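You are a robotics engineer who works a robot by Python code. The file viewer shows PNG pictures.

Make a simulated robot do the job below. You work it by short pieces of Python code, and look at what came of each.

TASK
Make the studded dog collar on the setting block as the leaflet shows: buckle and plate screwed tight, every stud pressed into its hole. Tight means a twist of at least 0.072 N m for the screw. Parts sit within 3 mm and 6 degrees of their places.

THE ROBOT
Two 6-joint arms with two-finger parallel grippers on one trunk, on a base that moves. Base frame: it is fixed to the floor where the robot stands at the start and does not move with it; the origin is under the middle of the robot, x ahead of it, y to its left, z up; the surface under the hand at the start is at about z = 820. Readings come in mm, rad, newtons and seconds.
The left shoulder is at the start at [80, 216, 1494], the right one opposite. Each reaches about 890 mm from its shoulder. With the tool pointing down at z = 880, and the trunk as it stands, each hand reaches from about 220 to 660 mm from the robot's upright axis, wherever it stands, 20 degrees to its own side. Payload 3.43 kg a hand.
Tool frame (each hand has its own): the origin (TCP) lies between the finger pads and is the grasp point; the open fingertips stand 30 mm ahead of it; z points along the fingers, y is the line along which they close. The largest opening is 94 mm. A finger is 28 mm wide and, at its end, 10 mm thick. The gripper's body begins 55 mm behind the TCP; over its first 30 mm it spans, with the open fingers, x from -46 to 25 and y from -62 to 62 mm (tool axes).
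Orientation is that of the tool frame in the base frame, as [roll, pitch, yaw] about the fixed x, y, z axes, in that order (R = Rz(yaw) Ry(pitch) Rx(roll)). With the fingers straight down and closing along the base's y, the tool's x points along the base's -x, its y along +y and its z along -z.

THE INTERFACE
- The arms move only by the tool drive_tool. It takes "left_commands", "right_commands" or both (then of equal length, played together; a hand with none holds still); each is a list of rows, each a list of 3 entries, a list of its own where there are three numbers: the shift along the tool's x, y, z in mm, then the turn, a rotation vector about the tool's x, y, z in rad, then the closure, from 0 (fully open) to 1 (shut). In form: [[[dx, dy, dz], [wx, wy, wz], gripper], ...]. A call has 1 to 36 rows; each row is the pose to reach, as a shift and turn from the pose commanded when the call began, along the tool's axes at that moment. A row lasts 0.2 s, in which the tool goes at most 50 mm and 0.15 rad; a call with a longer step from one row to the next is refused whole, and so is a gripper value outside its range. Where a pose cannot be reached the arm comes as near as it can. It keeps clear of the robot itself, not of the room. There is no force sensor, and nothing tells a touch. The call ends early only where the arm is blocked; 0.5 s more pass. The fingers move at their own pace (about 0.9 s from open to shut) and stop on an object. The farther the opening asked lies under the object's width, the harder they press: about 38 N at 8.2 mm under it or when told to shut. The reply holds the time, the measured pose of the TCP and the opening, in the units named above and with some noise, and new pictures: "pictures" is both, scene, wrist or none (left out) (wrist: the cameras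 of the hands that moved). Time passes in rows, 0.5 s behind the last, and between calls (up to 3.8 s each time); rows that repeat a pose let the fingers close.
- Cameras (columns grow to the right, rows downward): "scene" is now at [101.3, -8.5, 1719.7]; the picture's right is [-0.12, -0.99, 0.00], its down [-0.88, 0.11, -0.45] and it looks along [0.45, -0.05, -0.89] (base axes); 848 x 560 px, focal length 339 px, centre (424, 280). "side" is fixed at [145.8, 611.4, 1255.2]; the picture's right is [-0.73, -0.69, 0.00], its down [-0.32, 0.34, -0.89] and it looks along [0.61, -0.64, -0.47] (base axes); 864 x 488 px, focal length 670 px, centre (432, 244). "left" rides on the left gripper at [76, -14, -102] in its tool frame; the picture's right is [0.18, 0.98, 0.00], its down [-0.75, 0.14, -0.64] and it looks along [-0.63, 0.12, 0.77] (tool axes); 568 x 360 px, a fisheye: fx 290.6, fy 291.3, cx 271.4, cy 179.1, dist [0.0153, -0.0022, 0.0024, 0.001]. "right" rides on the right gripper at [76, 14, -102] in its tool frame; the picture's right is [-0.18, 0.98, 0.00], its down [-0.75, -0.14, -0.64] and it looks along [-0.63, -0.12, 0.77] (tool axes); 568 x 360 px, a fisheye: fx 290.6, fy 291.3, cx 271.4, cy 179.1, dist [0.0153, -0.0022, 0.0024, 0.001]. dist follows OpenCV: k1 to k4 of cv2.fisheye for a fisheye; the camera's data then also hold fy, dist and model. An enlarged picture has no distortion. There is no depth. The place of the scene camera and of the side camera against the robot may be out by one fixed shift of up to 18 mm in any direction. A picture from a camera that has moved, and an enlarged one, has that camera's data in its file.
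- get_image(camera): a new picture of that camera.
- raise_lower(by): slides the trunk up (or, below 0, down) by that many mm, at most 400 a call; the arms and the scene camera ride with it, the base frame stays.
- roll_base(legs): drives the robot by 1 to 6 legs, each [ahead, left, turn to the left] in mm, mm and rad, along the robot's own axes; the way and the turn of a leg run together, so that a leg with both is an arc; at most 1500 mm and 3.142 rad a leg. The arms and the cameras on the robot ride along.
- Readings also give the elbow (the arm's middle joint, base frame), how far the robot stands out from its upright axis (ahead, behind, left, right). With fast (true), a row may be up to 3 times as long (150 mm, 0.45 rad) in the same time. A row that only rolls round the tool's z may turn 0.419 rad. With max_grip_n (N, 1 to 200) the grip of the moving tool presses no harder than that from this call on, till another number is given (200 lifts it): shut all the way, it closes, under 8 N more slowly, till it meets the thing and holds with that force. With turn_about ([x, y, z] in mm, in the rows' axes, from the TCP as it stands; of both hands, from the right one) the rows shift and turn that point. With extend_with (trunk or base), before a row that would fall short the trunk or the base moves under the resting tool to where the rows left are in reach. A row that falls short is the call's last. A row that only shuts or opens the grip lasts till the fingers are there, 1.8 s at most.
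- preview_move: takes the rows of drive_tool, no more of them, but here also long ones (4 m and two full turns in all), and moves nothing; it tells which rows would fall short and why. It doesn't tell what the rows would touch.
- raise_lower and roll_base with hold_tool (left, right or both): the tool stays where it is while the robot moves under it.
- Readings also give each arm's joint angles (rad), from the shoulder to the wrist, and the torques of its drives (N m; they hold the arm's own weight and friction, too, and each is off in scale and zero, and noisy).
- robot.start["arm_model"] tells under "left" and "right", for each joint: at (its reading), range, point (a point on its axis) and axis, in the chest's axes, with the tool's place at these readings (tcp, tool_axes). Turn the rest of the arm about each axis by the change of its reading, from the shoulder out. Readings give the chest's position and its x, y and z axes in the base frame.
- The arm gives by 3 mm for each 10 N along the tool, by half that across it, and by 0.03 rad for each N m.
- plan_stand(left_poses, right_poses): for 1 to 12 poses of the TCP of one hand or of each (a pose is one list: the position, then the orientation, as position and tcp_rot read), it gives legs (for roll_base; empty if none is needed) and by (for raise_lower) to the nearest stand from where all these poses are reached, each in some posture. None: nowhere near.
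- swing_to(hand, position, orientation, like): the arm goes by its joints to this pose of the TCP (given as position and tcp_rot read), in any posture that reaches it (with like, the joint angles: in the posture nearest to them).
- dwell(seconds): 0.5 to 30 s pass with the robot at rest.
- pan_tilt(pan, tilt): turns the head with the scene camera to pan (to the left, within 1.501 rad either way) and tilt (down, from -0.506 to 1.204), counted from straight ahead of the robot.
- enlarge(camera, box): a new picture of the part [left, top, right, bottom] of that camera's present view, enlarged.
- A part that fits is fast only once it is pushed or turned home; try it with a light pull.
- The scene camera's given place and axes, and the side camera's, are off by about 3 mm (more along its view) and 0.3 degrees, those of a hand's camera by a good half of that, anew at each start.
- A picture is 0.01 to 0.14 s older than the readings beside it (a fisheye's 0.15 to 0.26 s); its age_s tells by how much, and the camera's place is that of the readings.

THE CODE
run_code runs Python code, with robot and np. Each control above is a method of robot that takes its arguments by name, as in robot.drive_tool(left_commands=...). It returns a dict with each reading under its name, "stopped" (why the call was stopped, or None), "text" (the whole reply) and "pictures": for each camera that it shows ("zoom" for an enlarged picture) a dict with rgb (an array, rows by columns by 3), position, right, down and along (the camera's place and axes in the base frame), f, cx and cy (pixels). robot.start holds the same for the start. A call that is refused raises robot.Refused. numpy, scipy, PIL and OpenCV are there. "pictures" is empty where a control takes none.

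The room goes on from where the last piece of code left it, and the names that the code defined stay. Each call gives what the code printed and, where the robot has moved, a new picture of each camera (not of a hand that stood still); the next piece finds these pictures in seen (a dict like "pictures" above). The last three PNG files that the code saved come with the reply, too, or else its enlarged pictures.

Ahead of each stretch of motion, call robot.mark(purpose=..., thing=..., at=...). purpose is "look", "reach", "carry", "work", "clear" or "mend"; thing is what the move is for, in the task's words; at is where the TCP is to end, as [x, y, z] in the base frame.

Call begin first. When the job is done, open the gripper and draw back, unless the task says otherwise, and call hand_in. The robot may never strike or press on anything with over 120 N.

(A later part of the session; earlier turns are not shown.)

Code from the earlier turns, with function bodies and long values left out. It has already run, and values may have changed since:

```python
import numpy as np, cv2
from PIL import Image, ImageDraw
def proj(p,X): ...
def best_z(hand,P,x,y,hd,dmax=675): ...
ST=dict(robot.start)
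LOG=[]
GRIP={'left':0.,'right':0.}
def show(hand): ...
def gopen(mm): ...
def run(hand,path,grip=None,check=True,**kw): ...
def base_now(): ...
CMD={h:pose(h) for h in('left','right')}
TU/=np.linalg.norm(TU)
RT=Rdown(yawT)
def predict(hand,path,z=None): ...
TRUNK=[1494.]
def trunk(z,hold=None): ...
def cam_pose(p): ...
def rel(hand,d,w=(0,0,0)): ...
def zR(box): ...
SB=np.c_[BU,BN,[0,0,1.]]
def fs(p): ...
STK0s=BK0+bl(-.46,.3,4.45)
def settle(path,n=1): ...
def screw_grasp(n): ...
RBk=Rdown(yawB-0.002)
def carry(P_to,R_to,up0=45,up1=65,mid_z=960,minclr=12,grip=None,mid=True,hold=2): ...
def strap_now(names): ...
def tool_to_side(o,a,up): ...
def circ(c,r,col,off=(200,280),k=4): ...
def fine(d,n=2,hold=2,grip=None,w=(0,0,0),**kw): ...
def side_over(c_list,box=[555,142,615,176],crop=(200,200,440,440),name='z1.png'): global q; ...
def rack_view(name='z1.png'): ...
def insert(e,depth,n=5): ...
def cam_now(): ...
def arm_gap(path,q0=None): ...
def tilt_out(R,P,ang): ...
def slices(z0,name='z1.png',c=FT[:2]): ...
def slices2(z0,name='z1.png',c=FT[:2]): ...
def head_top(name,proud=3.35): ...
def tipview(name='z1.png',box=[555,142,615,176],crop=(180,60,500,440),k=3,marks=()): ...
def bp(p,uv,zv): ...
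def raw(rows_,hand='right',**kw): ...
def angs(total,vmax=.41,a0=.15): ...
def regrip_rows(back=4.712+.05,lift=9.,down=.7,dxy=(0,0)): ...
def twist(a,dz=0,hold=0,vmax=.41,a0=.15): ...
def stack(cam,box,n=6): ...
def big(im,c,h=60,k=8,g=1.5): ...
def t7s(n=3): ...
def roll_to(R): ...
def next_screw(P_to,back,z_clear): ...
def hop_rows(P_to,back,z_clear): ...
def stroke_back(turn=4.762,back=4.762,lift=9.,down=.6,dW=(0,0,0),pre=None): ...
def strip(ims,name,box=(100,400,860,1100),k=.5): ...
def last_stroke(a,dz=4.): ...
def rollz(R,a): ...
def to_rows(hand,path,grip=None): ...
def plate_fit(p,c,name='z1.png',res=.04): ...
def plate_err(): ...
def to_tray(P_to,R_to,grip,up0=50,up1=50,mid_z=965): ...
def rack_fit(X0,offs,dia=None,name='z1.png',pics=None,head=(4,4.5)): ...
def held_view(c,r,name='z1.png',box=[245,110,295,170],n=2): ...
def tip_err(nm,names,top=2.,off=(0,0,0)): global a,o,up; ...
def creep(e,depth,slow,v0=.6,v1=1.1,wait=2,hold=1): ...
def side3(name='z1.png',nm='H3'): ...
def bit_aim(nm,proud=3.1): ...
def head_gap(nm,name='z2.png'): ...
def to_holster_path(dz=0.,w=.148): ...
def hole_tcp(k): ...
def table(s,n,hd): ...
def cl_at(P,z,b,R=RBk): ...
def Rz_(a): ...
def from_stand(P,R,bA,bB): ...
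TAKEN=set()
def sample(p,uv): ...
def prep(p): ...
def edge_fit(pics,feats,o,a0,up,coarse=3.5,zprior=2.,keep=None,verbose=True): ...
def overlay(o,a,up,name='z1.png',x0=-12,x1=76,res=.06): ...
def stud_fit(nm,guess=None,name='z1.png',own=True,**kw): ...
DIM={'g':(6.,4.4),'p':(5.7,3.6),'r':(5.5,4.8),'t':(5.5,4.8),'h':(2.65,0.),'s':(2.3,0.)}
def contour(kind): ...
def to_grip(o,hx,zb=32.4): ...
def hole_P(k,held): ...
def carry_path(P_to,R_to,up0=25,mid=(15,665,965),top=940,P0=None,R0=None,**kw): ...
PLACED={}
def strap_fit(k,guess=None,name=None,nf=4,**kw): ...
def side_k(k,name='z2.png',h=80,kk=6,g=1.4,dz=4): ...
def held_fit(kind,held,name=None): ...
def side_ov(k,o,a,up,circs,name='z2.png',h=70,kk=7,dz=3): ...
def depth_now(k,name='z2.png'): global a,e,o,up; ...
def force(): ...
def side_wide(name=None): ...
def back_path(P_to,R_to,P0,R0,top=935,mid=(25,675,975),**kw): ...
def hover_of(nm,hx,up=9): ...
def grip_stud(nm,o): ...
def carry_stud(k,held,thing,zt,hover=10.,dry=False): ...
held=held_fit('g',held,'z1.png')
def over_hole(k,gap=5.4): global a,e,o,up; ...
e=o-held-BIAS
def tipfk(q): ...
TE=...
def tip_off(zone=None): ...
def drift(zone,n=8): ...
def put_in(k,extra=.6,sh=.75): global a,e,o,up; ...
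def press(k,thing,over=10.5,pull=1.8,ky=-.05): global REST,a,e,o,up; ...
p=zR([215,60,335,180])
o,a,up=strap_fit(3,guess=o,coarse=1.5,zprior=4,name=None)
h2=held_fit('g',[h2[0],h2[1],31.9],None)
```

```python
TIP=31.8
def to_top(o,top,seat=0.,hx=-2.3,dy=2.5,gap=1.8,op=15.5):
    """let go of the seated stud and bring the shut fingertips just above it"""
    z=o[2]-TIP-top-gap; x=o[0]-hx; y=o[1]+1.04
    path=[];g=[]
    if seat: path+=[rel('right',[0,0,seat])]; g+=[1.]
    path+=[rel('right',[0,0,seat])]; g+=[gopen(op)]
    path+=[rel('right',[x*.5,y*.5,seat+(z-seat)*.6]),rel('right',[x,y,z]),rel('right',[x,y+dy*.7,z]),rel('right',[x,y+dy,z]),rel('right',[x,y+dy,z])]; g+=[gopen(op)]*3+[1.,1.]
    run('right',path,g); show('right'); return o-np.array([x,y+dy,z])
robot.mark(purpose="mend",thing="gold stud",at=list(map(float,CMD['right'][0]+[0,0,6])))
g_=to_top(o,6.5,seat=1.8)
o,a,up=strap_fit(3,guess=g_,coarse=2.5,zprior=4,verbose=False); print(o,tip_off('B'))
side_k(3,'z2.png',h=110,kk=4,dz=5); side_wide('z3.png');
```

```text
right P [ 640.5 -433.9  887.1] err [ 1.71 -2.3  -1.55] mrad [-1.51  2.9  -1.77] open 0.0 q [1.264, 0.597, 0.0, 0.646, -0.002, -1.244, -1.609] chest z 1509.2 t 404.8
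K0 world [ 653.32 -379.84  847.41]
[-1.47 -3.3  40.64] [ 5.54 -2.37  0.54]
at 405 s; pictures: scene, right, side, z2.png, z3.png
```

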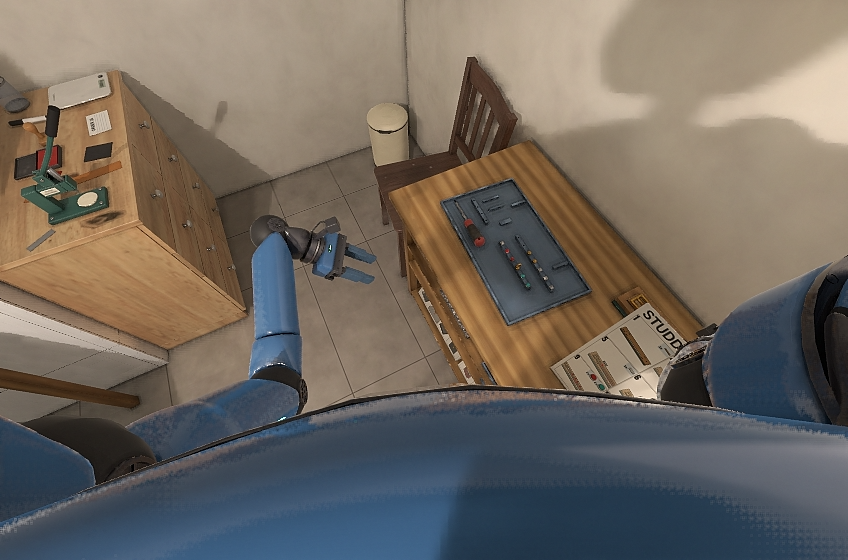

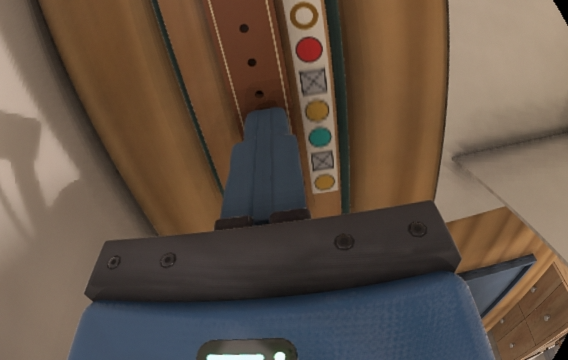

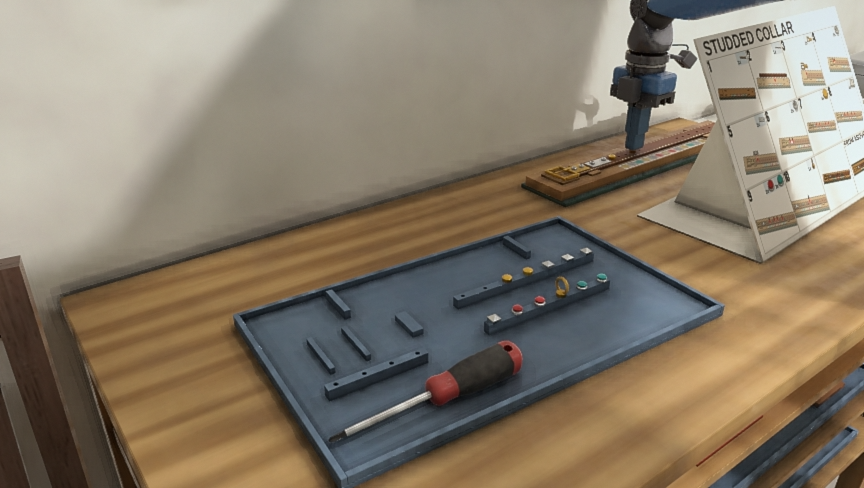

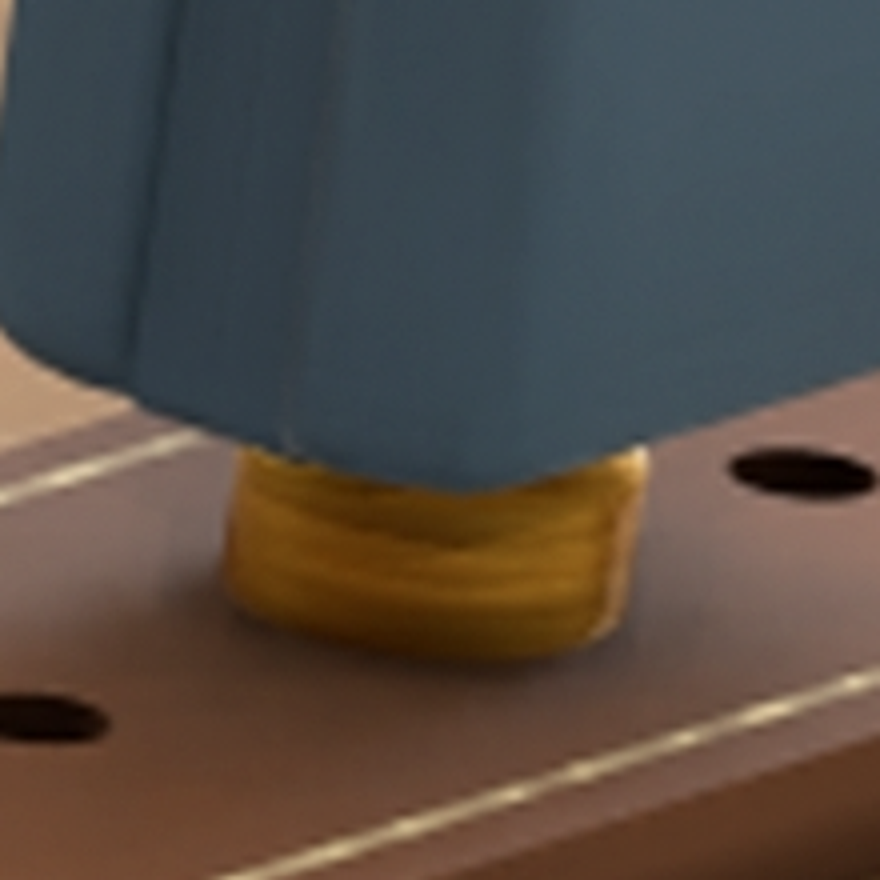

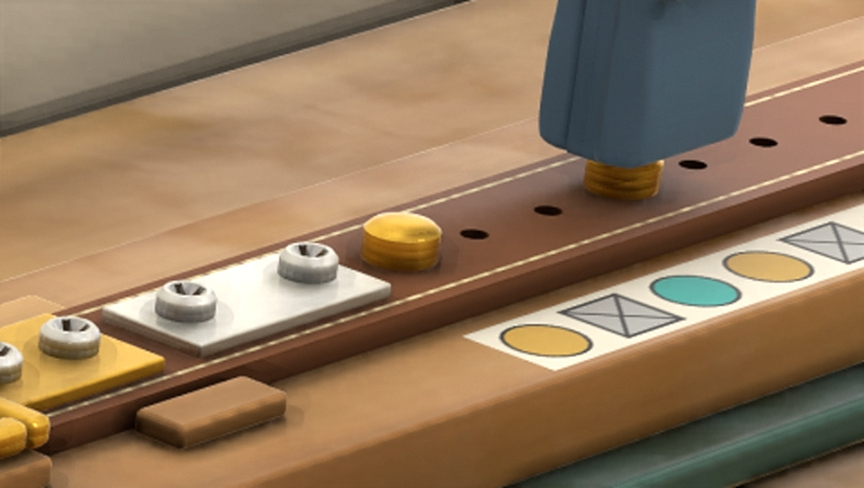

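```python
def side_raw(k,dz=5,n=4):
    X=STK0s+SB@[18*k,0,dz]; c=proj(fs(seen['side']),X)
    zs=stack('side',[int(c[0])-30,int(c[1])-17,int(c[0])+30,int(c[1])+17],n); cc=proj(fs(zs),X).astype(int); return zs,cc
LOOSE3=side_raw(3)
def forces():
    t=ST['right_joint torques']; fy=(t[5]+.15)/.24; return 'Fz %.0f Fy %.0f Fx %.0f'%((17.6-t[1]+.66*fy)/.52,fy,(t[4]+.08)/.24)
def top_press(gap,over=12.,ky=.3):
    global TOP
    TOP=CMD['right']
    zs=[gap*.7,gap+over*.2,gap+over*.5,gap+over*.8,gap+over]
    path=[rel('right',[0,ky*max(0,z-gap),z]) for z in zs]
    run('right',path); show('right'); print(forces(),ST['right_joint torques'],ST['chest position'])
robot.mark(purpose="work",thing="gold stud",at=list(map(float,CMD['right'][0]-[0,0,2.5])))
top_press(2.4)
o,a,up=strap_fit(3,guess=o-[0,0,2.4],coarse=2.5,zprior=4,verbose=False); print(o)
z_,c_=side_raw(3); Image.fromarray(np.hstack([big(LOOSE3[0]['rgb'],LOOSE3[1],90,4),big(z_['rgb'],c_,90,4)])).save('z2.png')
```

```text
right P [ 638.2 -434.   883.9] err [ 2.96 -3.03  9.65] mrad [ -4.19 -12.04  -1.75] open 0.0 q [1.265, 0.613, 0.0, 0.597, -0.002, -1.201, -1.613] chest z 1509.4 t 406.1
Fz 24 Fy 0 Fx -1 [0.84, 5.47, 1.65, 0.2, -0.2, -0.09, -0.1] [-101.7, -280.9, 1509.4]
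K0 world [ 653.31 -379.45  848.15]
[-2.02 -3.99 38.31]
at 406 s; pictures: scene, left, side, z2.png
```

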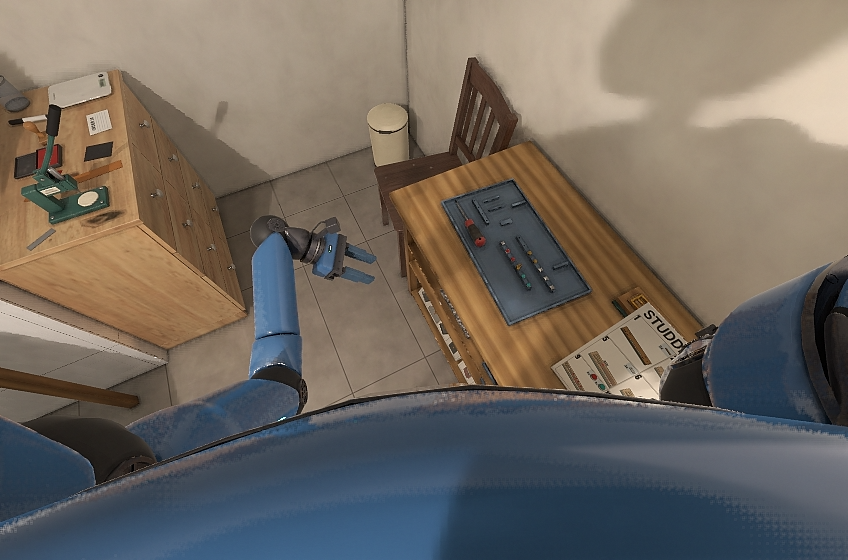

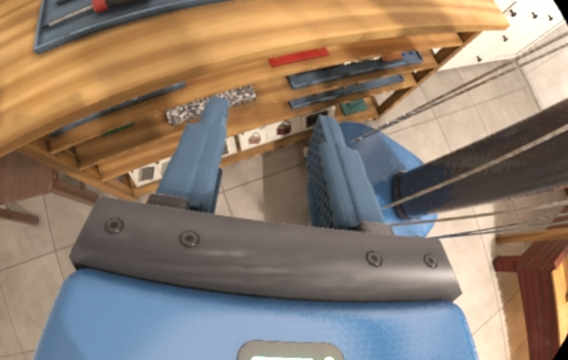

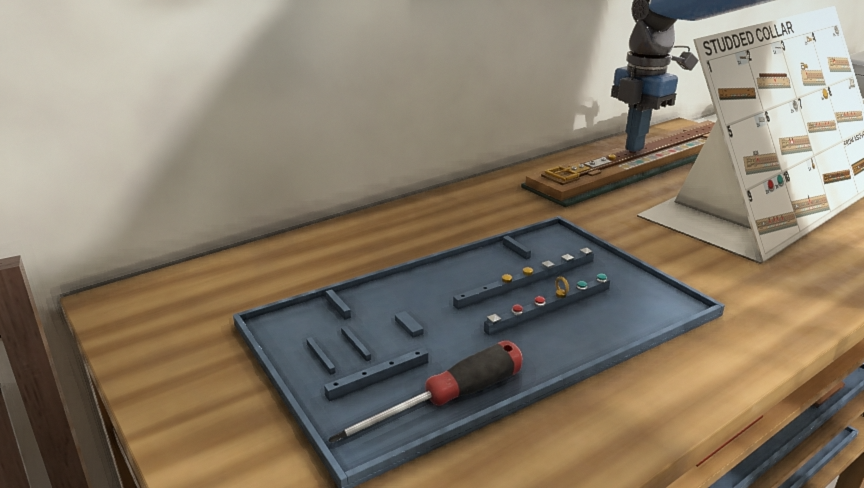

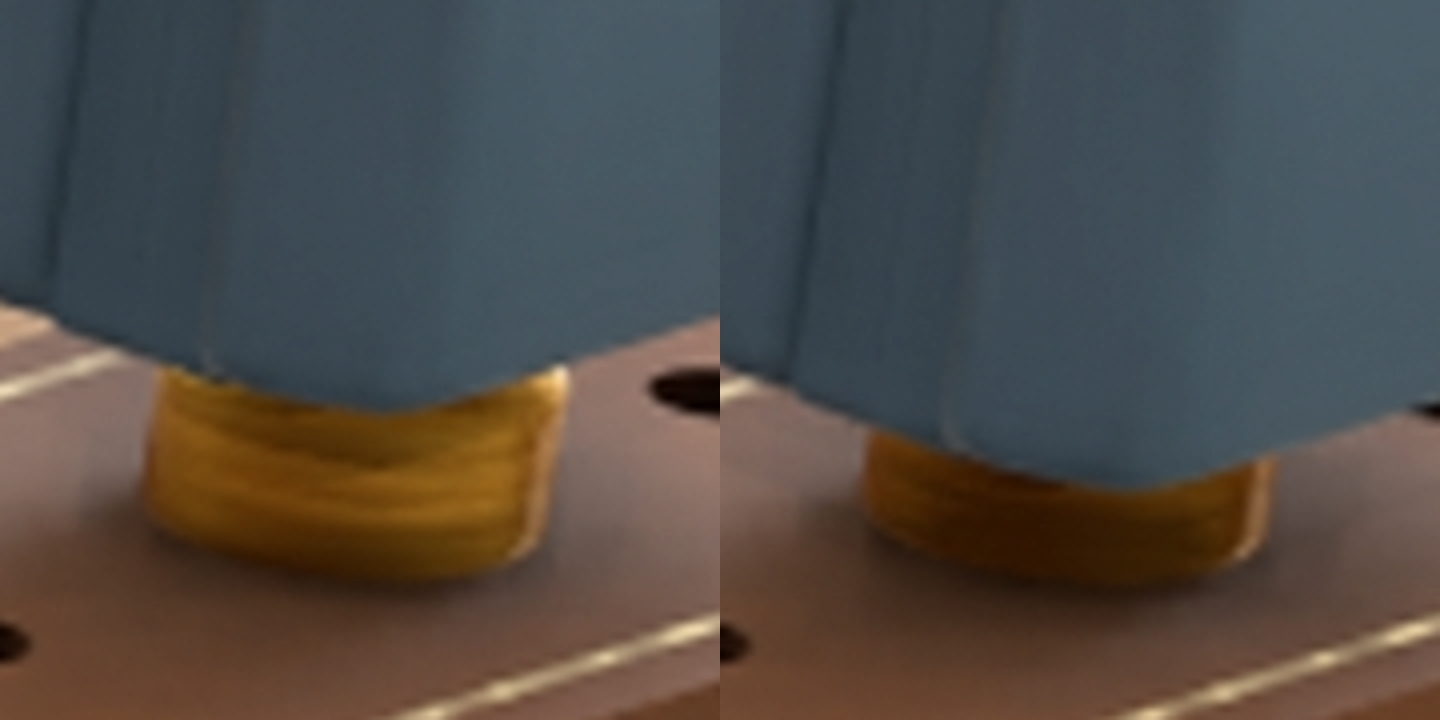

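```python
run('right',[rel('right',[0,.3*z,z]) for z in(3.5,6)]); show('right'); print(forces(),ST['right_joint torques'],ST['chest position'])
z_,c_=side_raw(3); im1=big(z_['rgb'],c_,90,4)
# ease off, open, come down round the head
P,R=TOP; oT=np.array([-1.47,-3.3,40.64]); d=oT-[-2.3,-1.04,33.6]
path=[(P+R@np.array(v),R) for v in([0,3.3,13.4],[0,1.2,6.4],[0,0,1.2],[0,0,0.6],[0,0,.6],[d[0],d[1],.6],[d[0],d[1],d[2]*.6],d,d)]
run('right',path,[1,1,1,1,gopen(18)]+[gopen(18)]*4); show('right')
o,a,up=strap_fit(3,guess=oT-d,coarse=2.5,zprior=4,verbose=False); print(o,tip_off('B'))
z_,c_=side_raw(3); Image.fromarray(np.hstack([im1,big(z_['rgb'],c_,90,4)])).save('z2.png')
h2=held_fit('g',o,'z1.png')
```

```text
right P [ 638.1 -434.   883.8] err [ 4.63 -3.35 15.55] mrad [ -6.06 -16.79  -1.74] open 0.0 q [1.265, 0.625, 0.0, 0.569, -0.002, -1.182, -1.611] chest z 1509.0 t 406.6
Fz 35 Fy 2 Fx 0 [-0.08, 0.51, 1.81, -2.49, -0.07, 0.31, -0.01] [-103.7, -279.2, 1509.0]
right P [ 642.2 -436.   881.5] err [ 1.33 -3.18 -0.11] mrad [-0.88  0.76 -2.76] open 17.9 q [1.267, 0.632, 0.0, 0.555, -0.002, -1.189, -1.613] chest z 1507.9 t 409.2
K0 world [ 652.11 -380.79  846.51]
[-2.54 -1.22 33.59] [ 6.32 -1.28  1.07]
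held [-2.9  -1.35 33.59] n 16 mad 0.029375719484857305
at 409 s; pictures: scene, right, left, side, z2.png, z1.png
```

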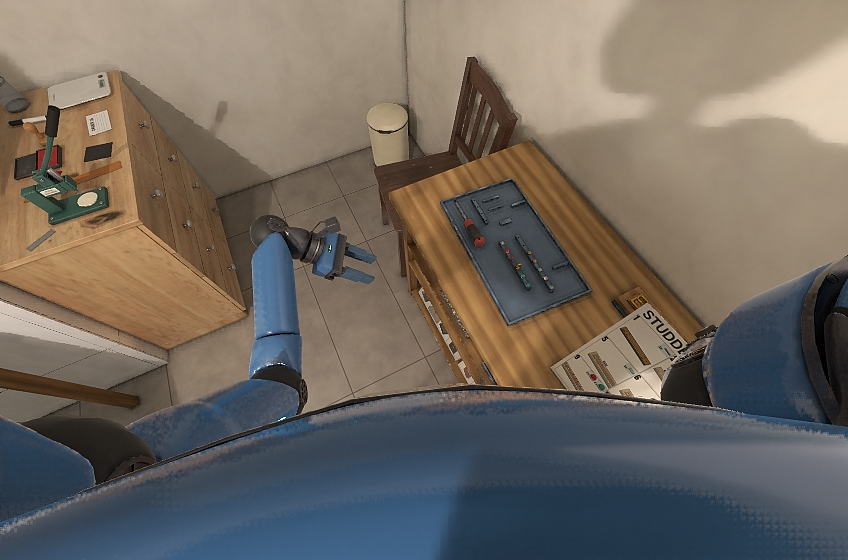

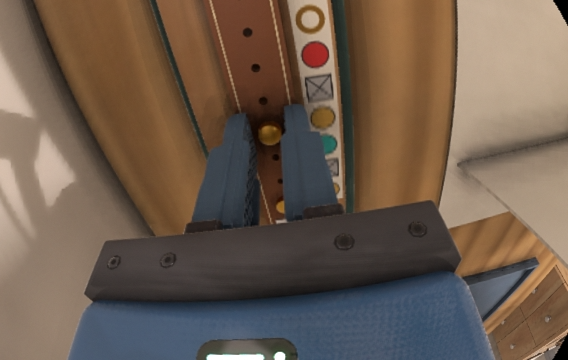

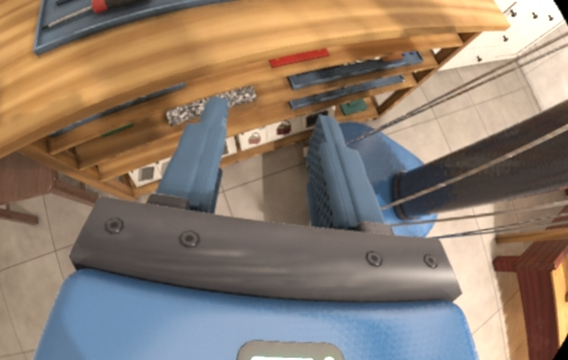

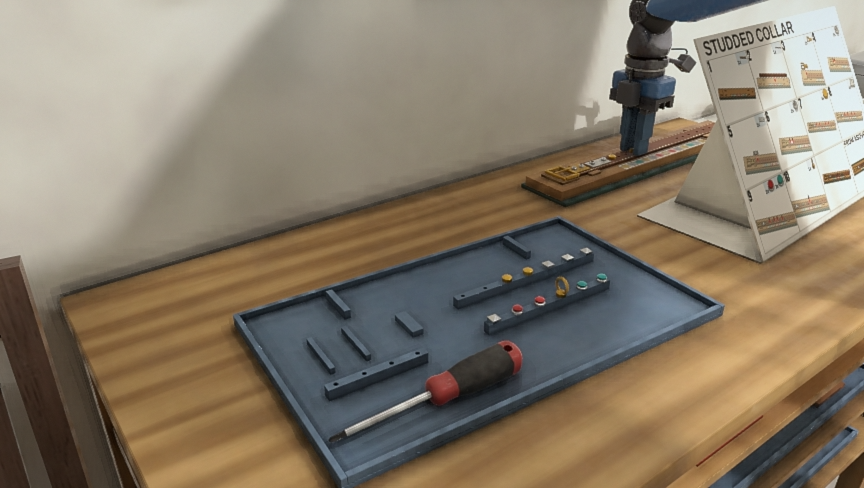

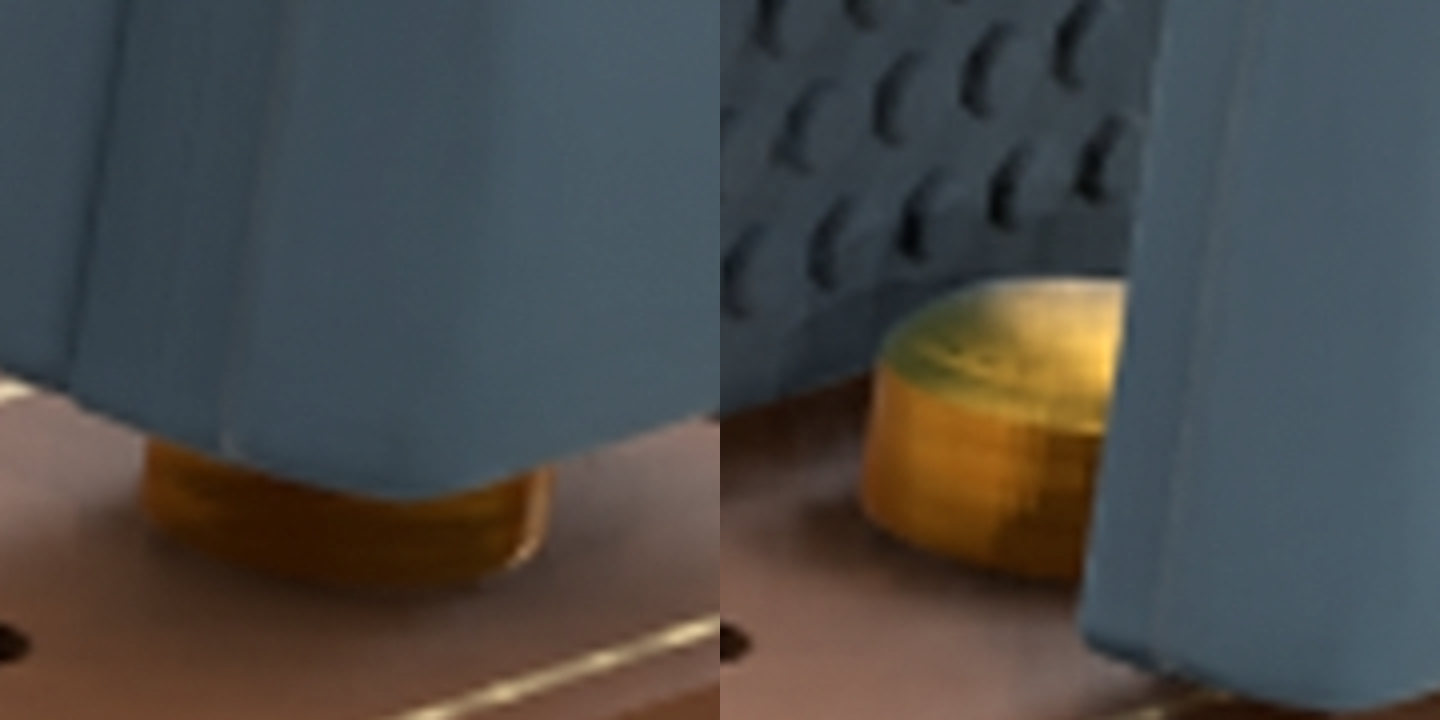

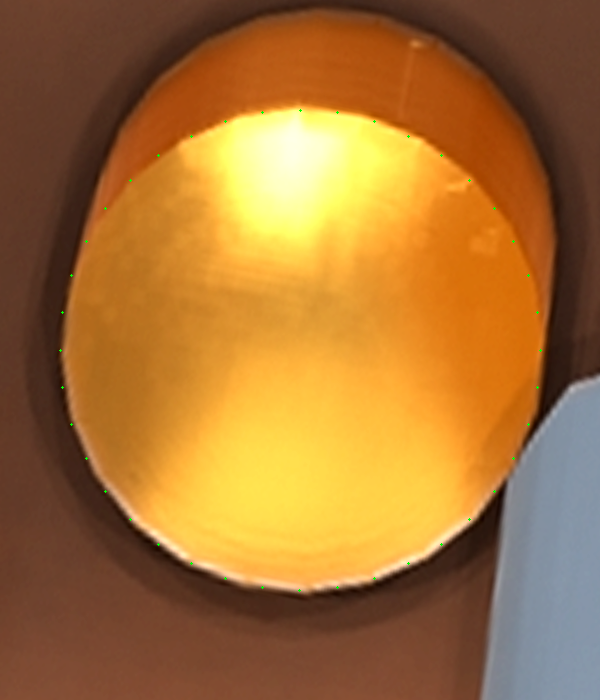

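```python
def pull_test(k,o,lift=2.):
    path=[CMD['right'],rel('right',[0,0,0]),rel('right',[0,0,-lift*.6]),rel('right',[0,0,-lift]),rel('right',[0,0,-lift])]
    z0,c0=side_raw(k)
    run('right',path,1.); show('right'); print(forces())
    o2,a,up=strap_fit(k,guess=o,coarse=2,zprior=4,verbose=False); print('strap in hand before',o,'after',o2)
    z_,c_=side_raw(k); Image.fromarray(np.hstack([big(z0['rgb'],c0,150,2),big(z_['rgb'],c_,150,2)])).save('z2.png'); return o2
o2=pull_test(3,o); side_wide('z3.png');
```

```text
right P [ 641.5 -435.4  881.2] err [ 0.63 -2.58 -2.41] mrad [-2.85  1.11 -2.77] open 10.6 q [1.267, 0.628, 0.0, 0.567, -0.003, -1.196, -1.611] chest z 1507.9 t 410.8
Fz -1 Fy 0 Fx 0
K0 world [ 653.85 -379.83  849.16]
strap in hand before [-2.54 -1.22 33.59] after [-3.35 -1.1  32.82]
at 411 s; pictures: scene, right, side, z2.png, z3.png
```

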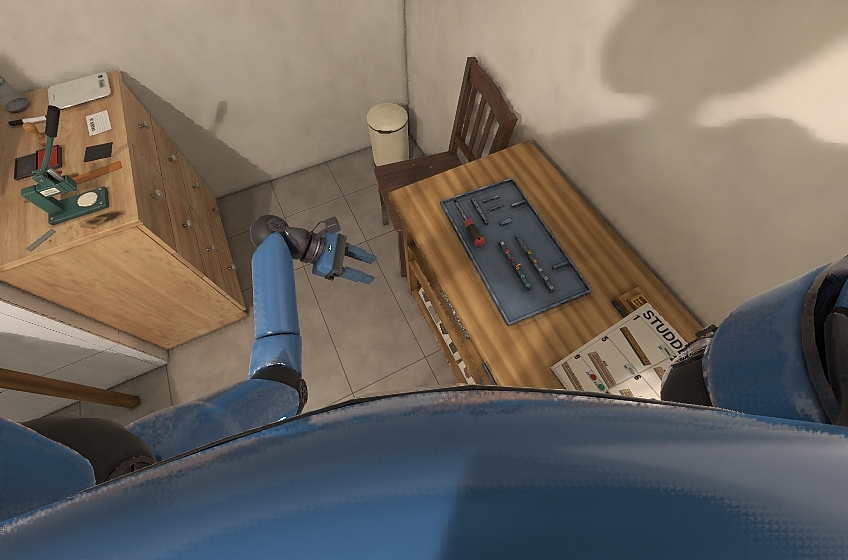

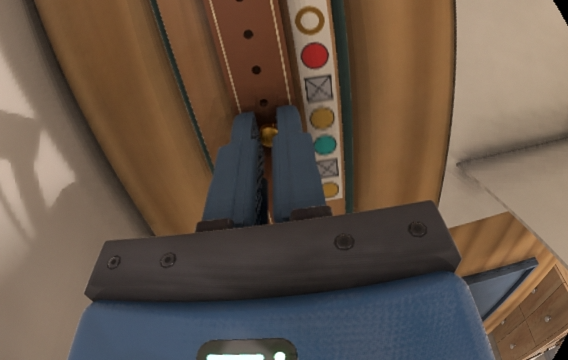

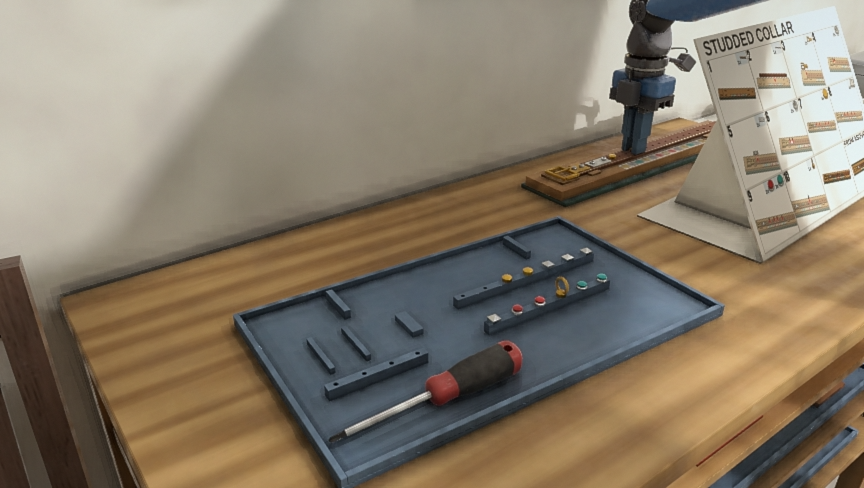

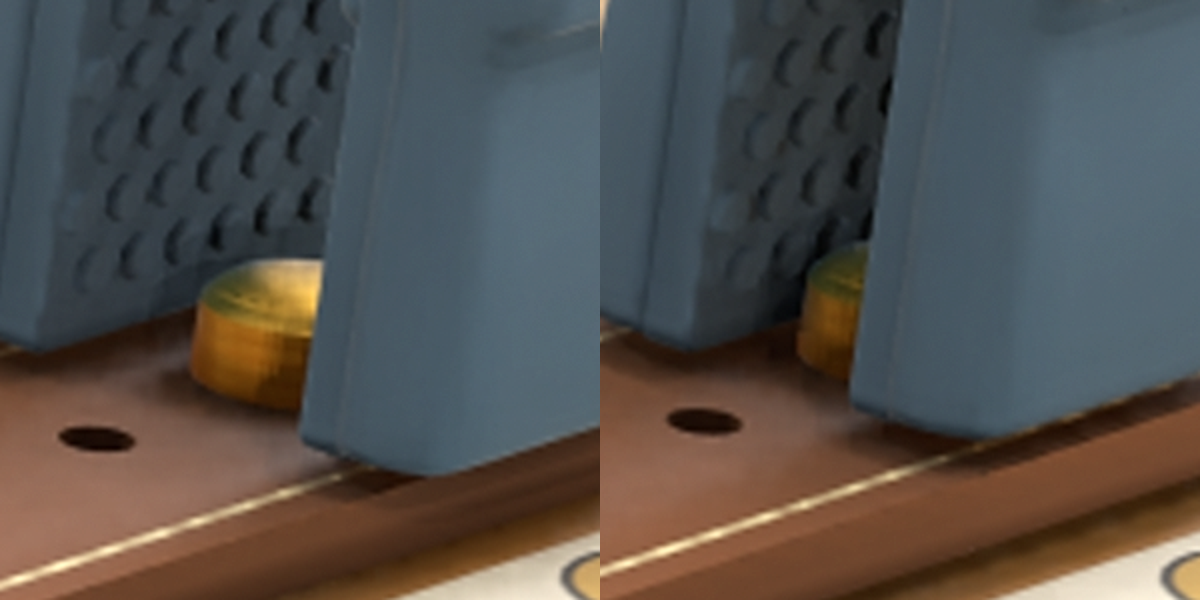

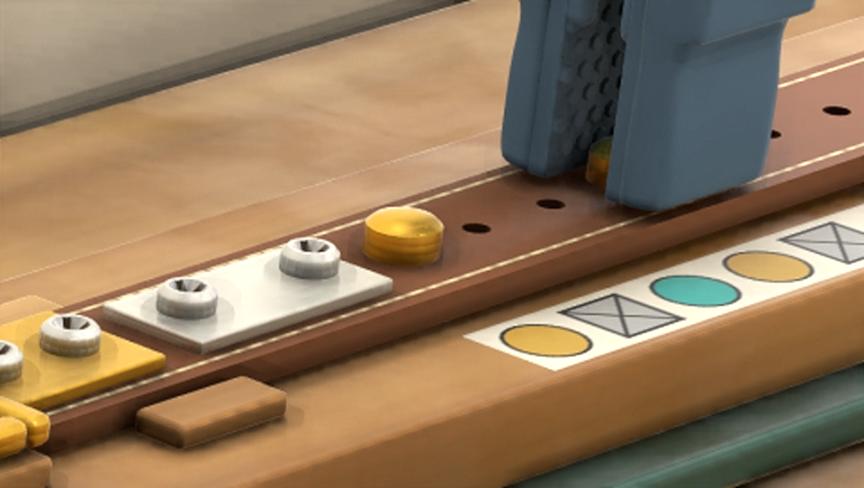

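```python
PLACED['K3']='g'
b=base_now(); ZK={}
for k in range(13):
    Pp=hole_P(k,np.array([-2.3,-3.5,38.3]))+RBk@[0,5.4,18]; z=min(best_z('right',Pp,*b,681)[0],best_z('right',hole_P(k,np.array([-2.3,-1,33.]))-[0,0,2],*b,678)[0]); ZK[k]=float(np.floor(z))
    print(k,ZK[k],cl_at(hole_P(k,np.array([-2.3,-1,33.])),z,b)[:3],cl_at(Pp,z,b)[:3])
print(best_z('right',TOP[0]+RBk@[0,5.4,20.4],*b,681))
```

```text
0 1509.0 (23, 0.55, 0.0) (14, 0.52, 0.0)
1 1509.0 (22, 0.56, 0.0) (13, 0.53, 0.0)
2 1509.0 (21, 0.57, 0.0) (12, 0.53, 0.0)
3 1509.0 (21, 0.56, 0.0) (13, 0.52, 0.0)
4 1509.0 (22, 0.55, 0.0) (13, 0.51, 0.0)
5 1509.0 (23, 0.52, 0.0) (15, 0.48, 0.0)
6 1507.0 (24, 0.51, 0.0) (16, 0.46, 0.0)
7 1503.0 (23, 0.51, 0.0) (15, 0.47, 0.0)
8 1499.0 (21, 0.51, 0.0) (13, 0.47, 0.0)
9 1493.0 (20, 0.51, 0.0) (12, 0.47, 0.0)
10 1487.0 (19, 0.51, 0.0) (10, 0.47, 0.0)
11 1480.0 (17, 0.51, 0.0) (8, 0.47, 0.0)
12 1472.0 (15, 0.51, 0.0) (6, 0.48, 0.0)
(1509, np.float64(515.0441425876819))
at 411 s; pictures: none, as the robot has not moved
```

```python
TOFF=np.array([-1.3,2.6,-2.])  # where the stud showed up against its stored place, hand axes
def go_rack(nm,zt,thing,hx=-2.3,op=21,pre=None,up=9.5,prev=''):
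    P0,R0=CMD['right'] if pre is None else pre[-1][0]
    dz=TRUNK[0]-zt
    Ph=hover_of(nm,hx,up)+RT@TOFF
    path=back_path(Ph+[0,0,max(dz,0)] if abs(dz)>2 else Ph,RT,P0,R0) if dz>=-2 else back_path(Ph+[0,0,dz],RT,P0,R0)
    pr,qq=predict('right',path); print(len(path),'rows, clearance',min(c[0] for c in pr),'ik',max(c[1] for c in pr),'elbow',min(c[2] for c in pr))
    assert dz>=-2 and min(c[0] for c in pr)>=9 and max(c[1] for c in pr)<.5
    if pre:
        robot.mark(purpose="clear",thing=prev,at=list(map(float,P0+[0,0,50])))
        run('right',[p for p,g in pre],[g for p,g in pre])
    robot.mark(purpose="reach",thing=thing,at=list(map(float,Ph-[0,0,up-1])))
    run('right',path if dz>2 else settle(path,2),gopen(op))
    if dz>2: trunk(zt)
    show('right'); print('off',tip_off('T'))
p1=rel('right',[0,0,1.0])
go_rack('g4',1491,'gold stud',pre=[(p1,1.),(p1,gopen(19))],prev='gold stud')
o,a,up=stud_fit('g4',name='z1.png'); side_wide('z3.png');
```

```text
18 rows, clearance 20 ik 0.0 elbow 0.68
trunk 1491.0 t 416.7
right P [535.7  13.8 879.2] err [ 1.82 -1.3  -2.6 ] mrad [2.08 0.07 2.23] open 21.5 q [0.361, 0.59, 0.0, 0.688, 0.002, -1.276, -0.635] chest z 1492.0 t 416.7
off [ 3.92 -6.1   3.04]
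fit [(('g', 0), 40, -0.01), (('p', 32), 62, -0.12), (('p', 64), 33, -0.06)] mad 0.074 turn [  2.1 -14.9] o [-3.35  0.78 41.95]
world [537.39  17.61 838.56]
at 417 s; pictures: scene, right, left, side, z1.png, z3.png
```

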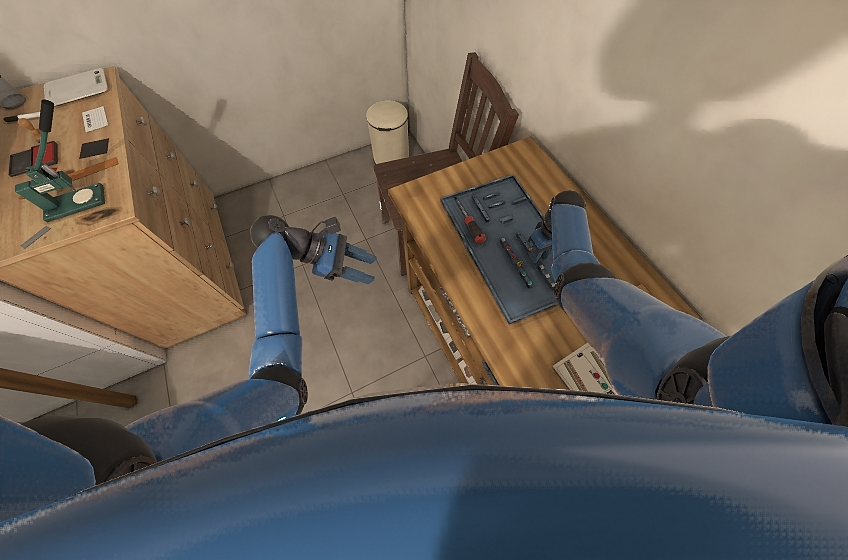

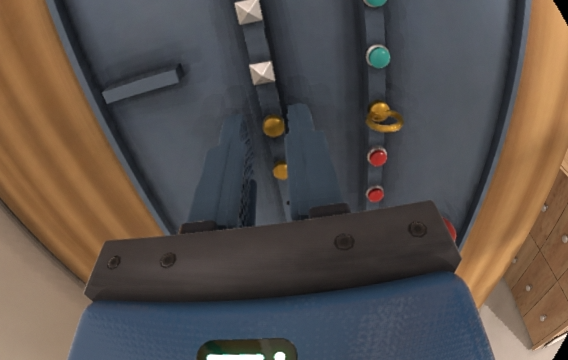

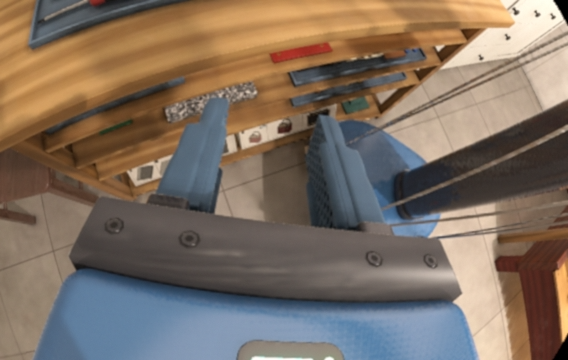

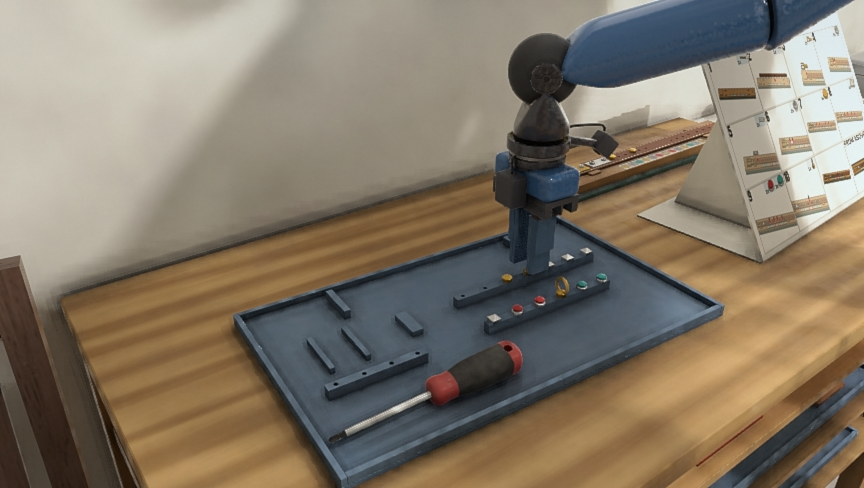

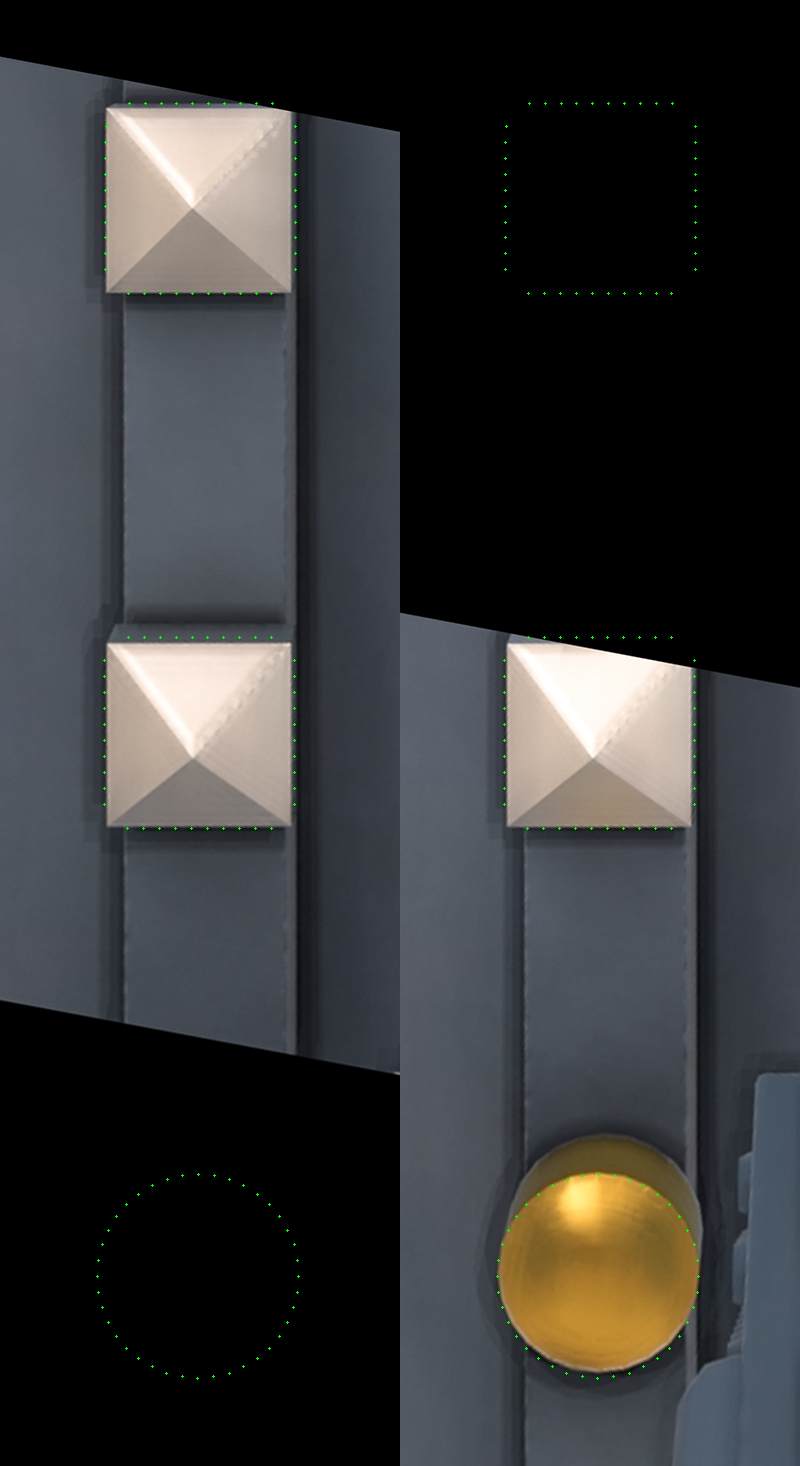

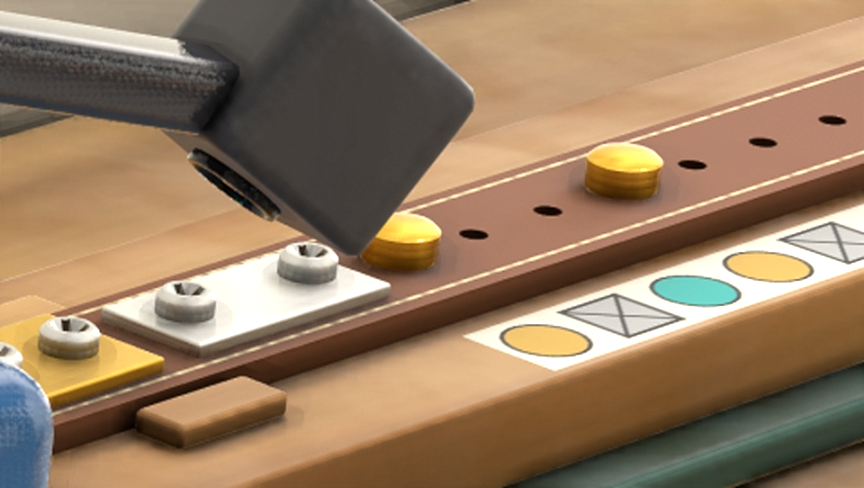

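```python
pics=[zR([215,0,320,105]),zR([225,65,325,165])]; P,R=cam_pose(pics[0]); up=R.T@[0,0,1.]
for h in(2.6,3.0,3.4,3.8,4.2):
    DIM['p']=(5.5,h); print(h,end=' '); edge_fit(pics,[('g',0),('p',32),('p',64)],o,R.T@TU,up,coarse=1.5,zprior=4)
zs=stack('side',[535,240,625,295],3); Image.fromarray(np.clip(zs['rgb']*1.3,0,255).astype(np.uint8)).save('z2.png')
p=zR([335,30,425,170]); Image.fromarray(p['rgb']).save('z3.png')
```

```text
2.6 fit [(('g', 0), 40, 0.02), (('p', 32), 68, 0.05), (('p', 64), 35, 0.0)] mad 0.028 turn [ 0.8 21.6] o [-3.18  0.76 41.68]
3.0 fit [(('g', 0), 40, 0.0), (('p', 32), 68, 0.05), (('p', 64), 35, 0.02)] mad 0.028 turn [ 1.4 11.1] o [-3.24  0.77 41.74]
3.4 fit [(('g', 0), 40, -0.0), (('p', 32), 68, 0.03), (('p', 64), 35, 0.02)] mad 0.026 turn [1.8 1.1] o [-3.29  0.77 41.82]
3.8 fit [(('g', 0), 40, -0.01), (('p', 32), 67, 0.02), (('p', 64), 34, 0.02)] mad 0.027 turn [ 1.4 -0.3] o [-3.2   0.79 41.75]
4.2 fit [(('g', 0), 40, 0.01), (('p', 32), 67, -0.0), (('p', 64), 33, 0.02)] mad 0.05 turn [ 1.5 -6.3] o [-3.17  0.81 41.71]
at 417 s; pictures: z2.png, z3.png
```

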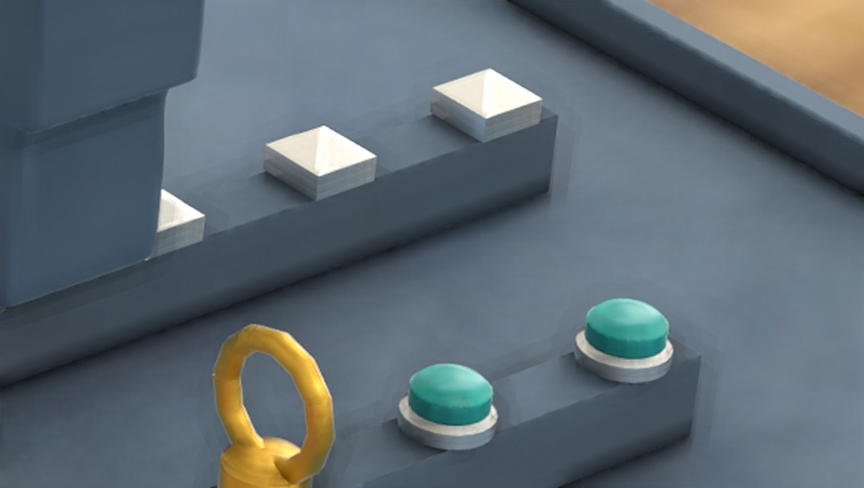

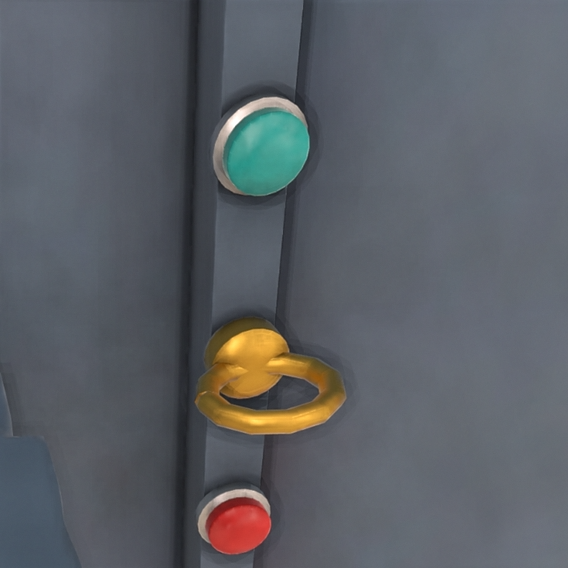

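```python
DIM['p']=(5.5,3.5)
o,a,up=stud_fit('g4',guess=o,name=None,coarse=1.5)
def onto(nm,o,hx=-2.3,zb=33.2,sh=.6,**kw):
    dd=o-np.array([hx,-1.04,zb]); d=dd-sh*drift('T',4); print('move',d); fine(d,n=3 if d[2]>6 else 2,hold=2); tip_off('T')
    return stud_fit(nm,guess=o-dd,name=None,coarse=2.5,**kw)[0]
o=onto('g4',o)
Image.fromarray(np.zeros((8,8,3),np.uint8)).save('z1.png')
```

```text
fit [(('g', 0), 40, 0.0), (('p', 32), 68, 0.03), (('p', 64), 34, 0.03)] mad 0.025 turn [1.7 0.5] o [-3.28  0.78 41.81]
world [537.38  17.54 838.7 ]
expected drift [ 0.15  0.34 -1.05]
move [-1.07  1.62  9.24]
right P [536.2  14.9 868.8] err [ 3.62 -1.64 -3.76] mrad [2.58 2.01 2.23] open 21.5 q [0.358, 0.611, 0.0, 0.621, 0.002, -1.23, -0.63] chest z 1492.4 t 418.0
[0.39, 17.56, 1.58, 7.02, -0.07, -0.06, -0.03]
fit [(('g', 0), 40, -0.01), (('p', 32), 80, 0.02), (('p', 64), 40, 0.02)] mad 0.023 turn [3.1 0.4] o [-3.48 -1.68 32.19]
world [537.21  16.3  838.38]
at 418 s; pictures: scene, right, side, z1.png
```

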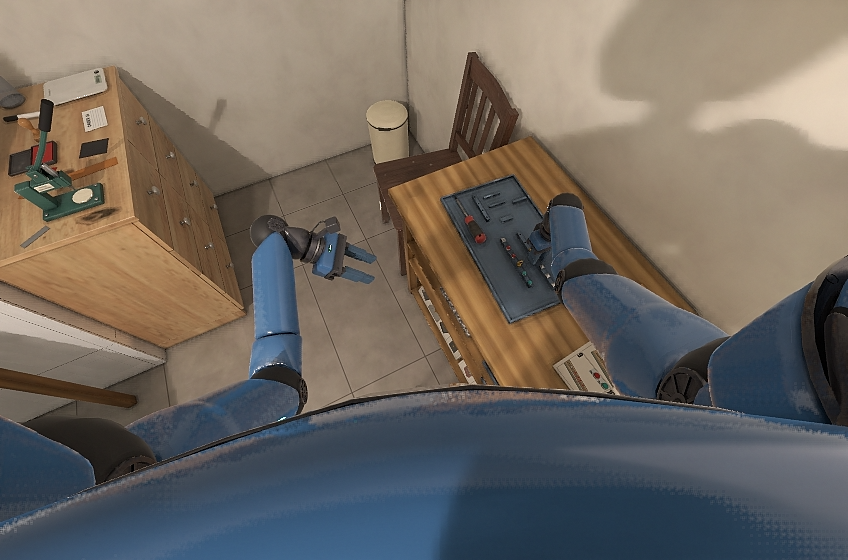

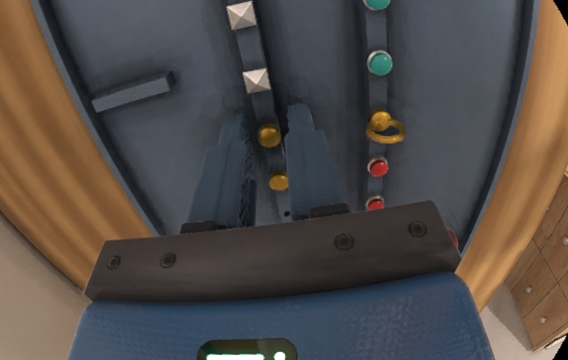

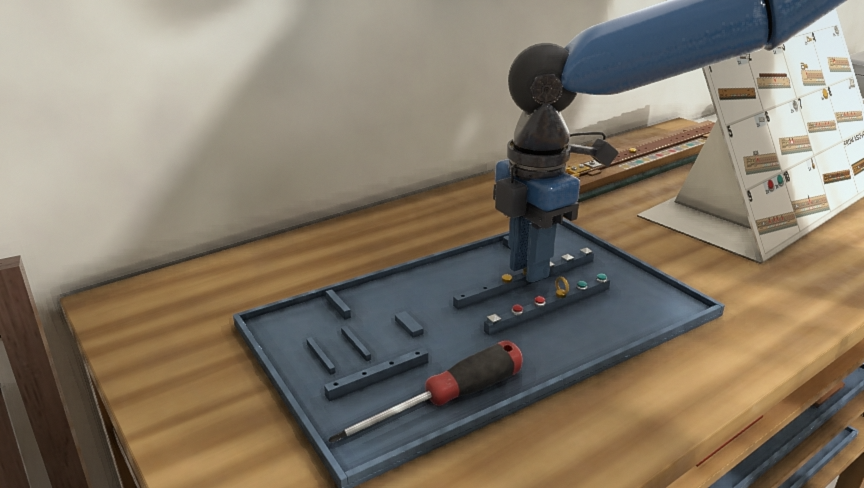

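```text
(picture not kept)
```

```python
def grip_stud(nm,o,zb=33.0,kind=None,**kw):
    d=np.array([0,(o[1]+1.04)*.7,(o[2]-zb)*.9]); 
    if abs(d[2])<.45 and abs(d[1])<.45: run('right',[CMD['right']],1.,**kw); d*=0
    else: run('right',[rel('right',d)]*2,[GRIP['right'],1.],**kw)
    show('right')
    o2,a2,up2=stud_fit(nm,guess=o-d,name=None,coarse=1.5,own=False)
    h=held_fit(kind or nm[0],[o2[0],-1.04,o2[2]],name='z1.png'); TAKEN.add(nm); return h
held=grip_stud('g4',o)
assert 31.9<held[2]<34.2 and 9.5<ST['right_opening']<12
carry_stud(9,held,'gold stud',1491,hover=9.5); print(tip_off('B'))
o,a,up=strap_fit(9,name='z2.png'); held=held_fit('g',held,'z1.png'); print('hole-head',o-held)
```

```text
right P [534.8  15.2 870.4] err [ 1.79 -1.23 -2.89] mrad [2.58 2.01 2.23] open 10.5 q [0.356, 0.611, 0.0, 0.623, 0.002, -1.232, -0.63] chest z 1492.4 t 418.8
fit [(('p', 32), 80, 0.02), (('p', 64), 40, 0.02)] mad 0.025 turn [2.7 0. ] o [-3.05 -1.49 32.43]
world [536.54  17.44 838.96]
held [-3.08 -1.13 32.43] n 16 mad 0.03975158691461912
21 rows, clearance [154, 153, 140, 119, 100, 84, 73, 61, 49, 44, 41, 37, 33, 30, 29, 28, 29, 26, 20, 17, 17] ik 0.0 elbow 0.63
right P [ 625.  -545.9  888.6] err [ 1.97 -3.93 -1.03] mrad [-2.25 -1.22 -0.76] open 10.5 q [1.473, 0.667, 0.0, 0.579, -0.002, -1.244, -1.82] chest z 1492.4 t 423.7
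[ 7.01 -1.52  1.61]
fit [(('s', 18), 62, -0.05), (('s', 36), 80, -0.03), (('s', 54), 40, -0.03)] mad 0.026 turn [-1.2 -0.2] o [-6.75  0.67 41.06]
K0 world [ 653.65 -379.24  848.71]
held [-3.09 -1.09 32.43] n 16 mad 0.01928657159266345
hole-head [-3.66  1.76  8.63]
at 424 s; pictures: scene, right, side, z2.png, z1.png
```

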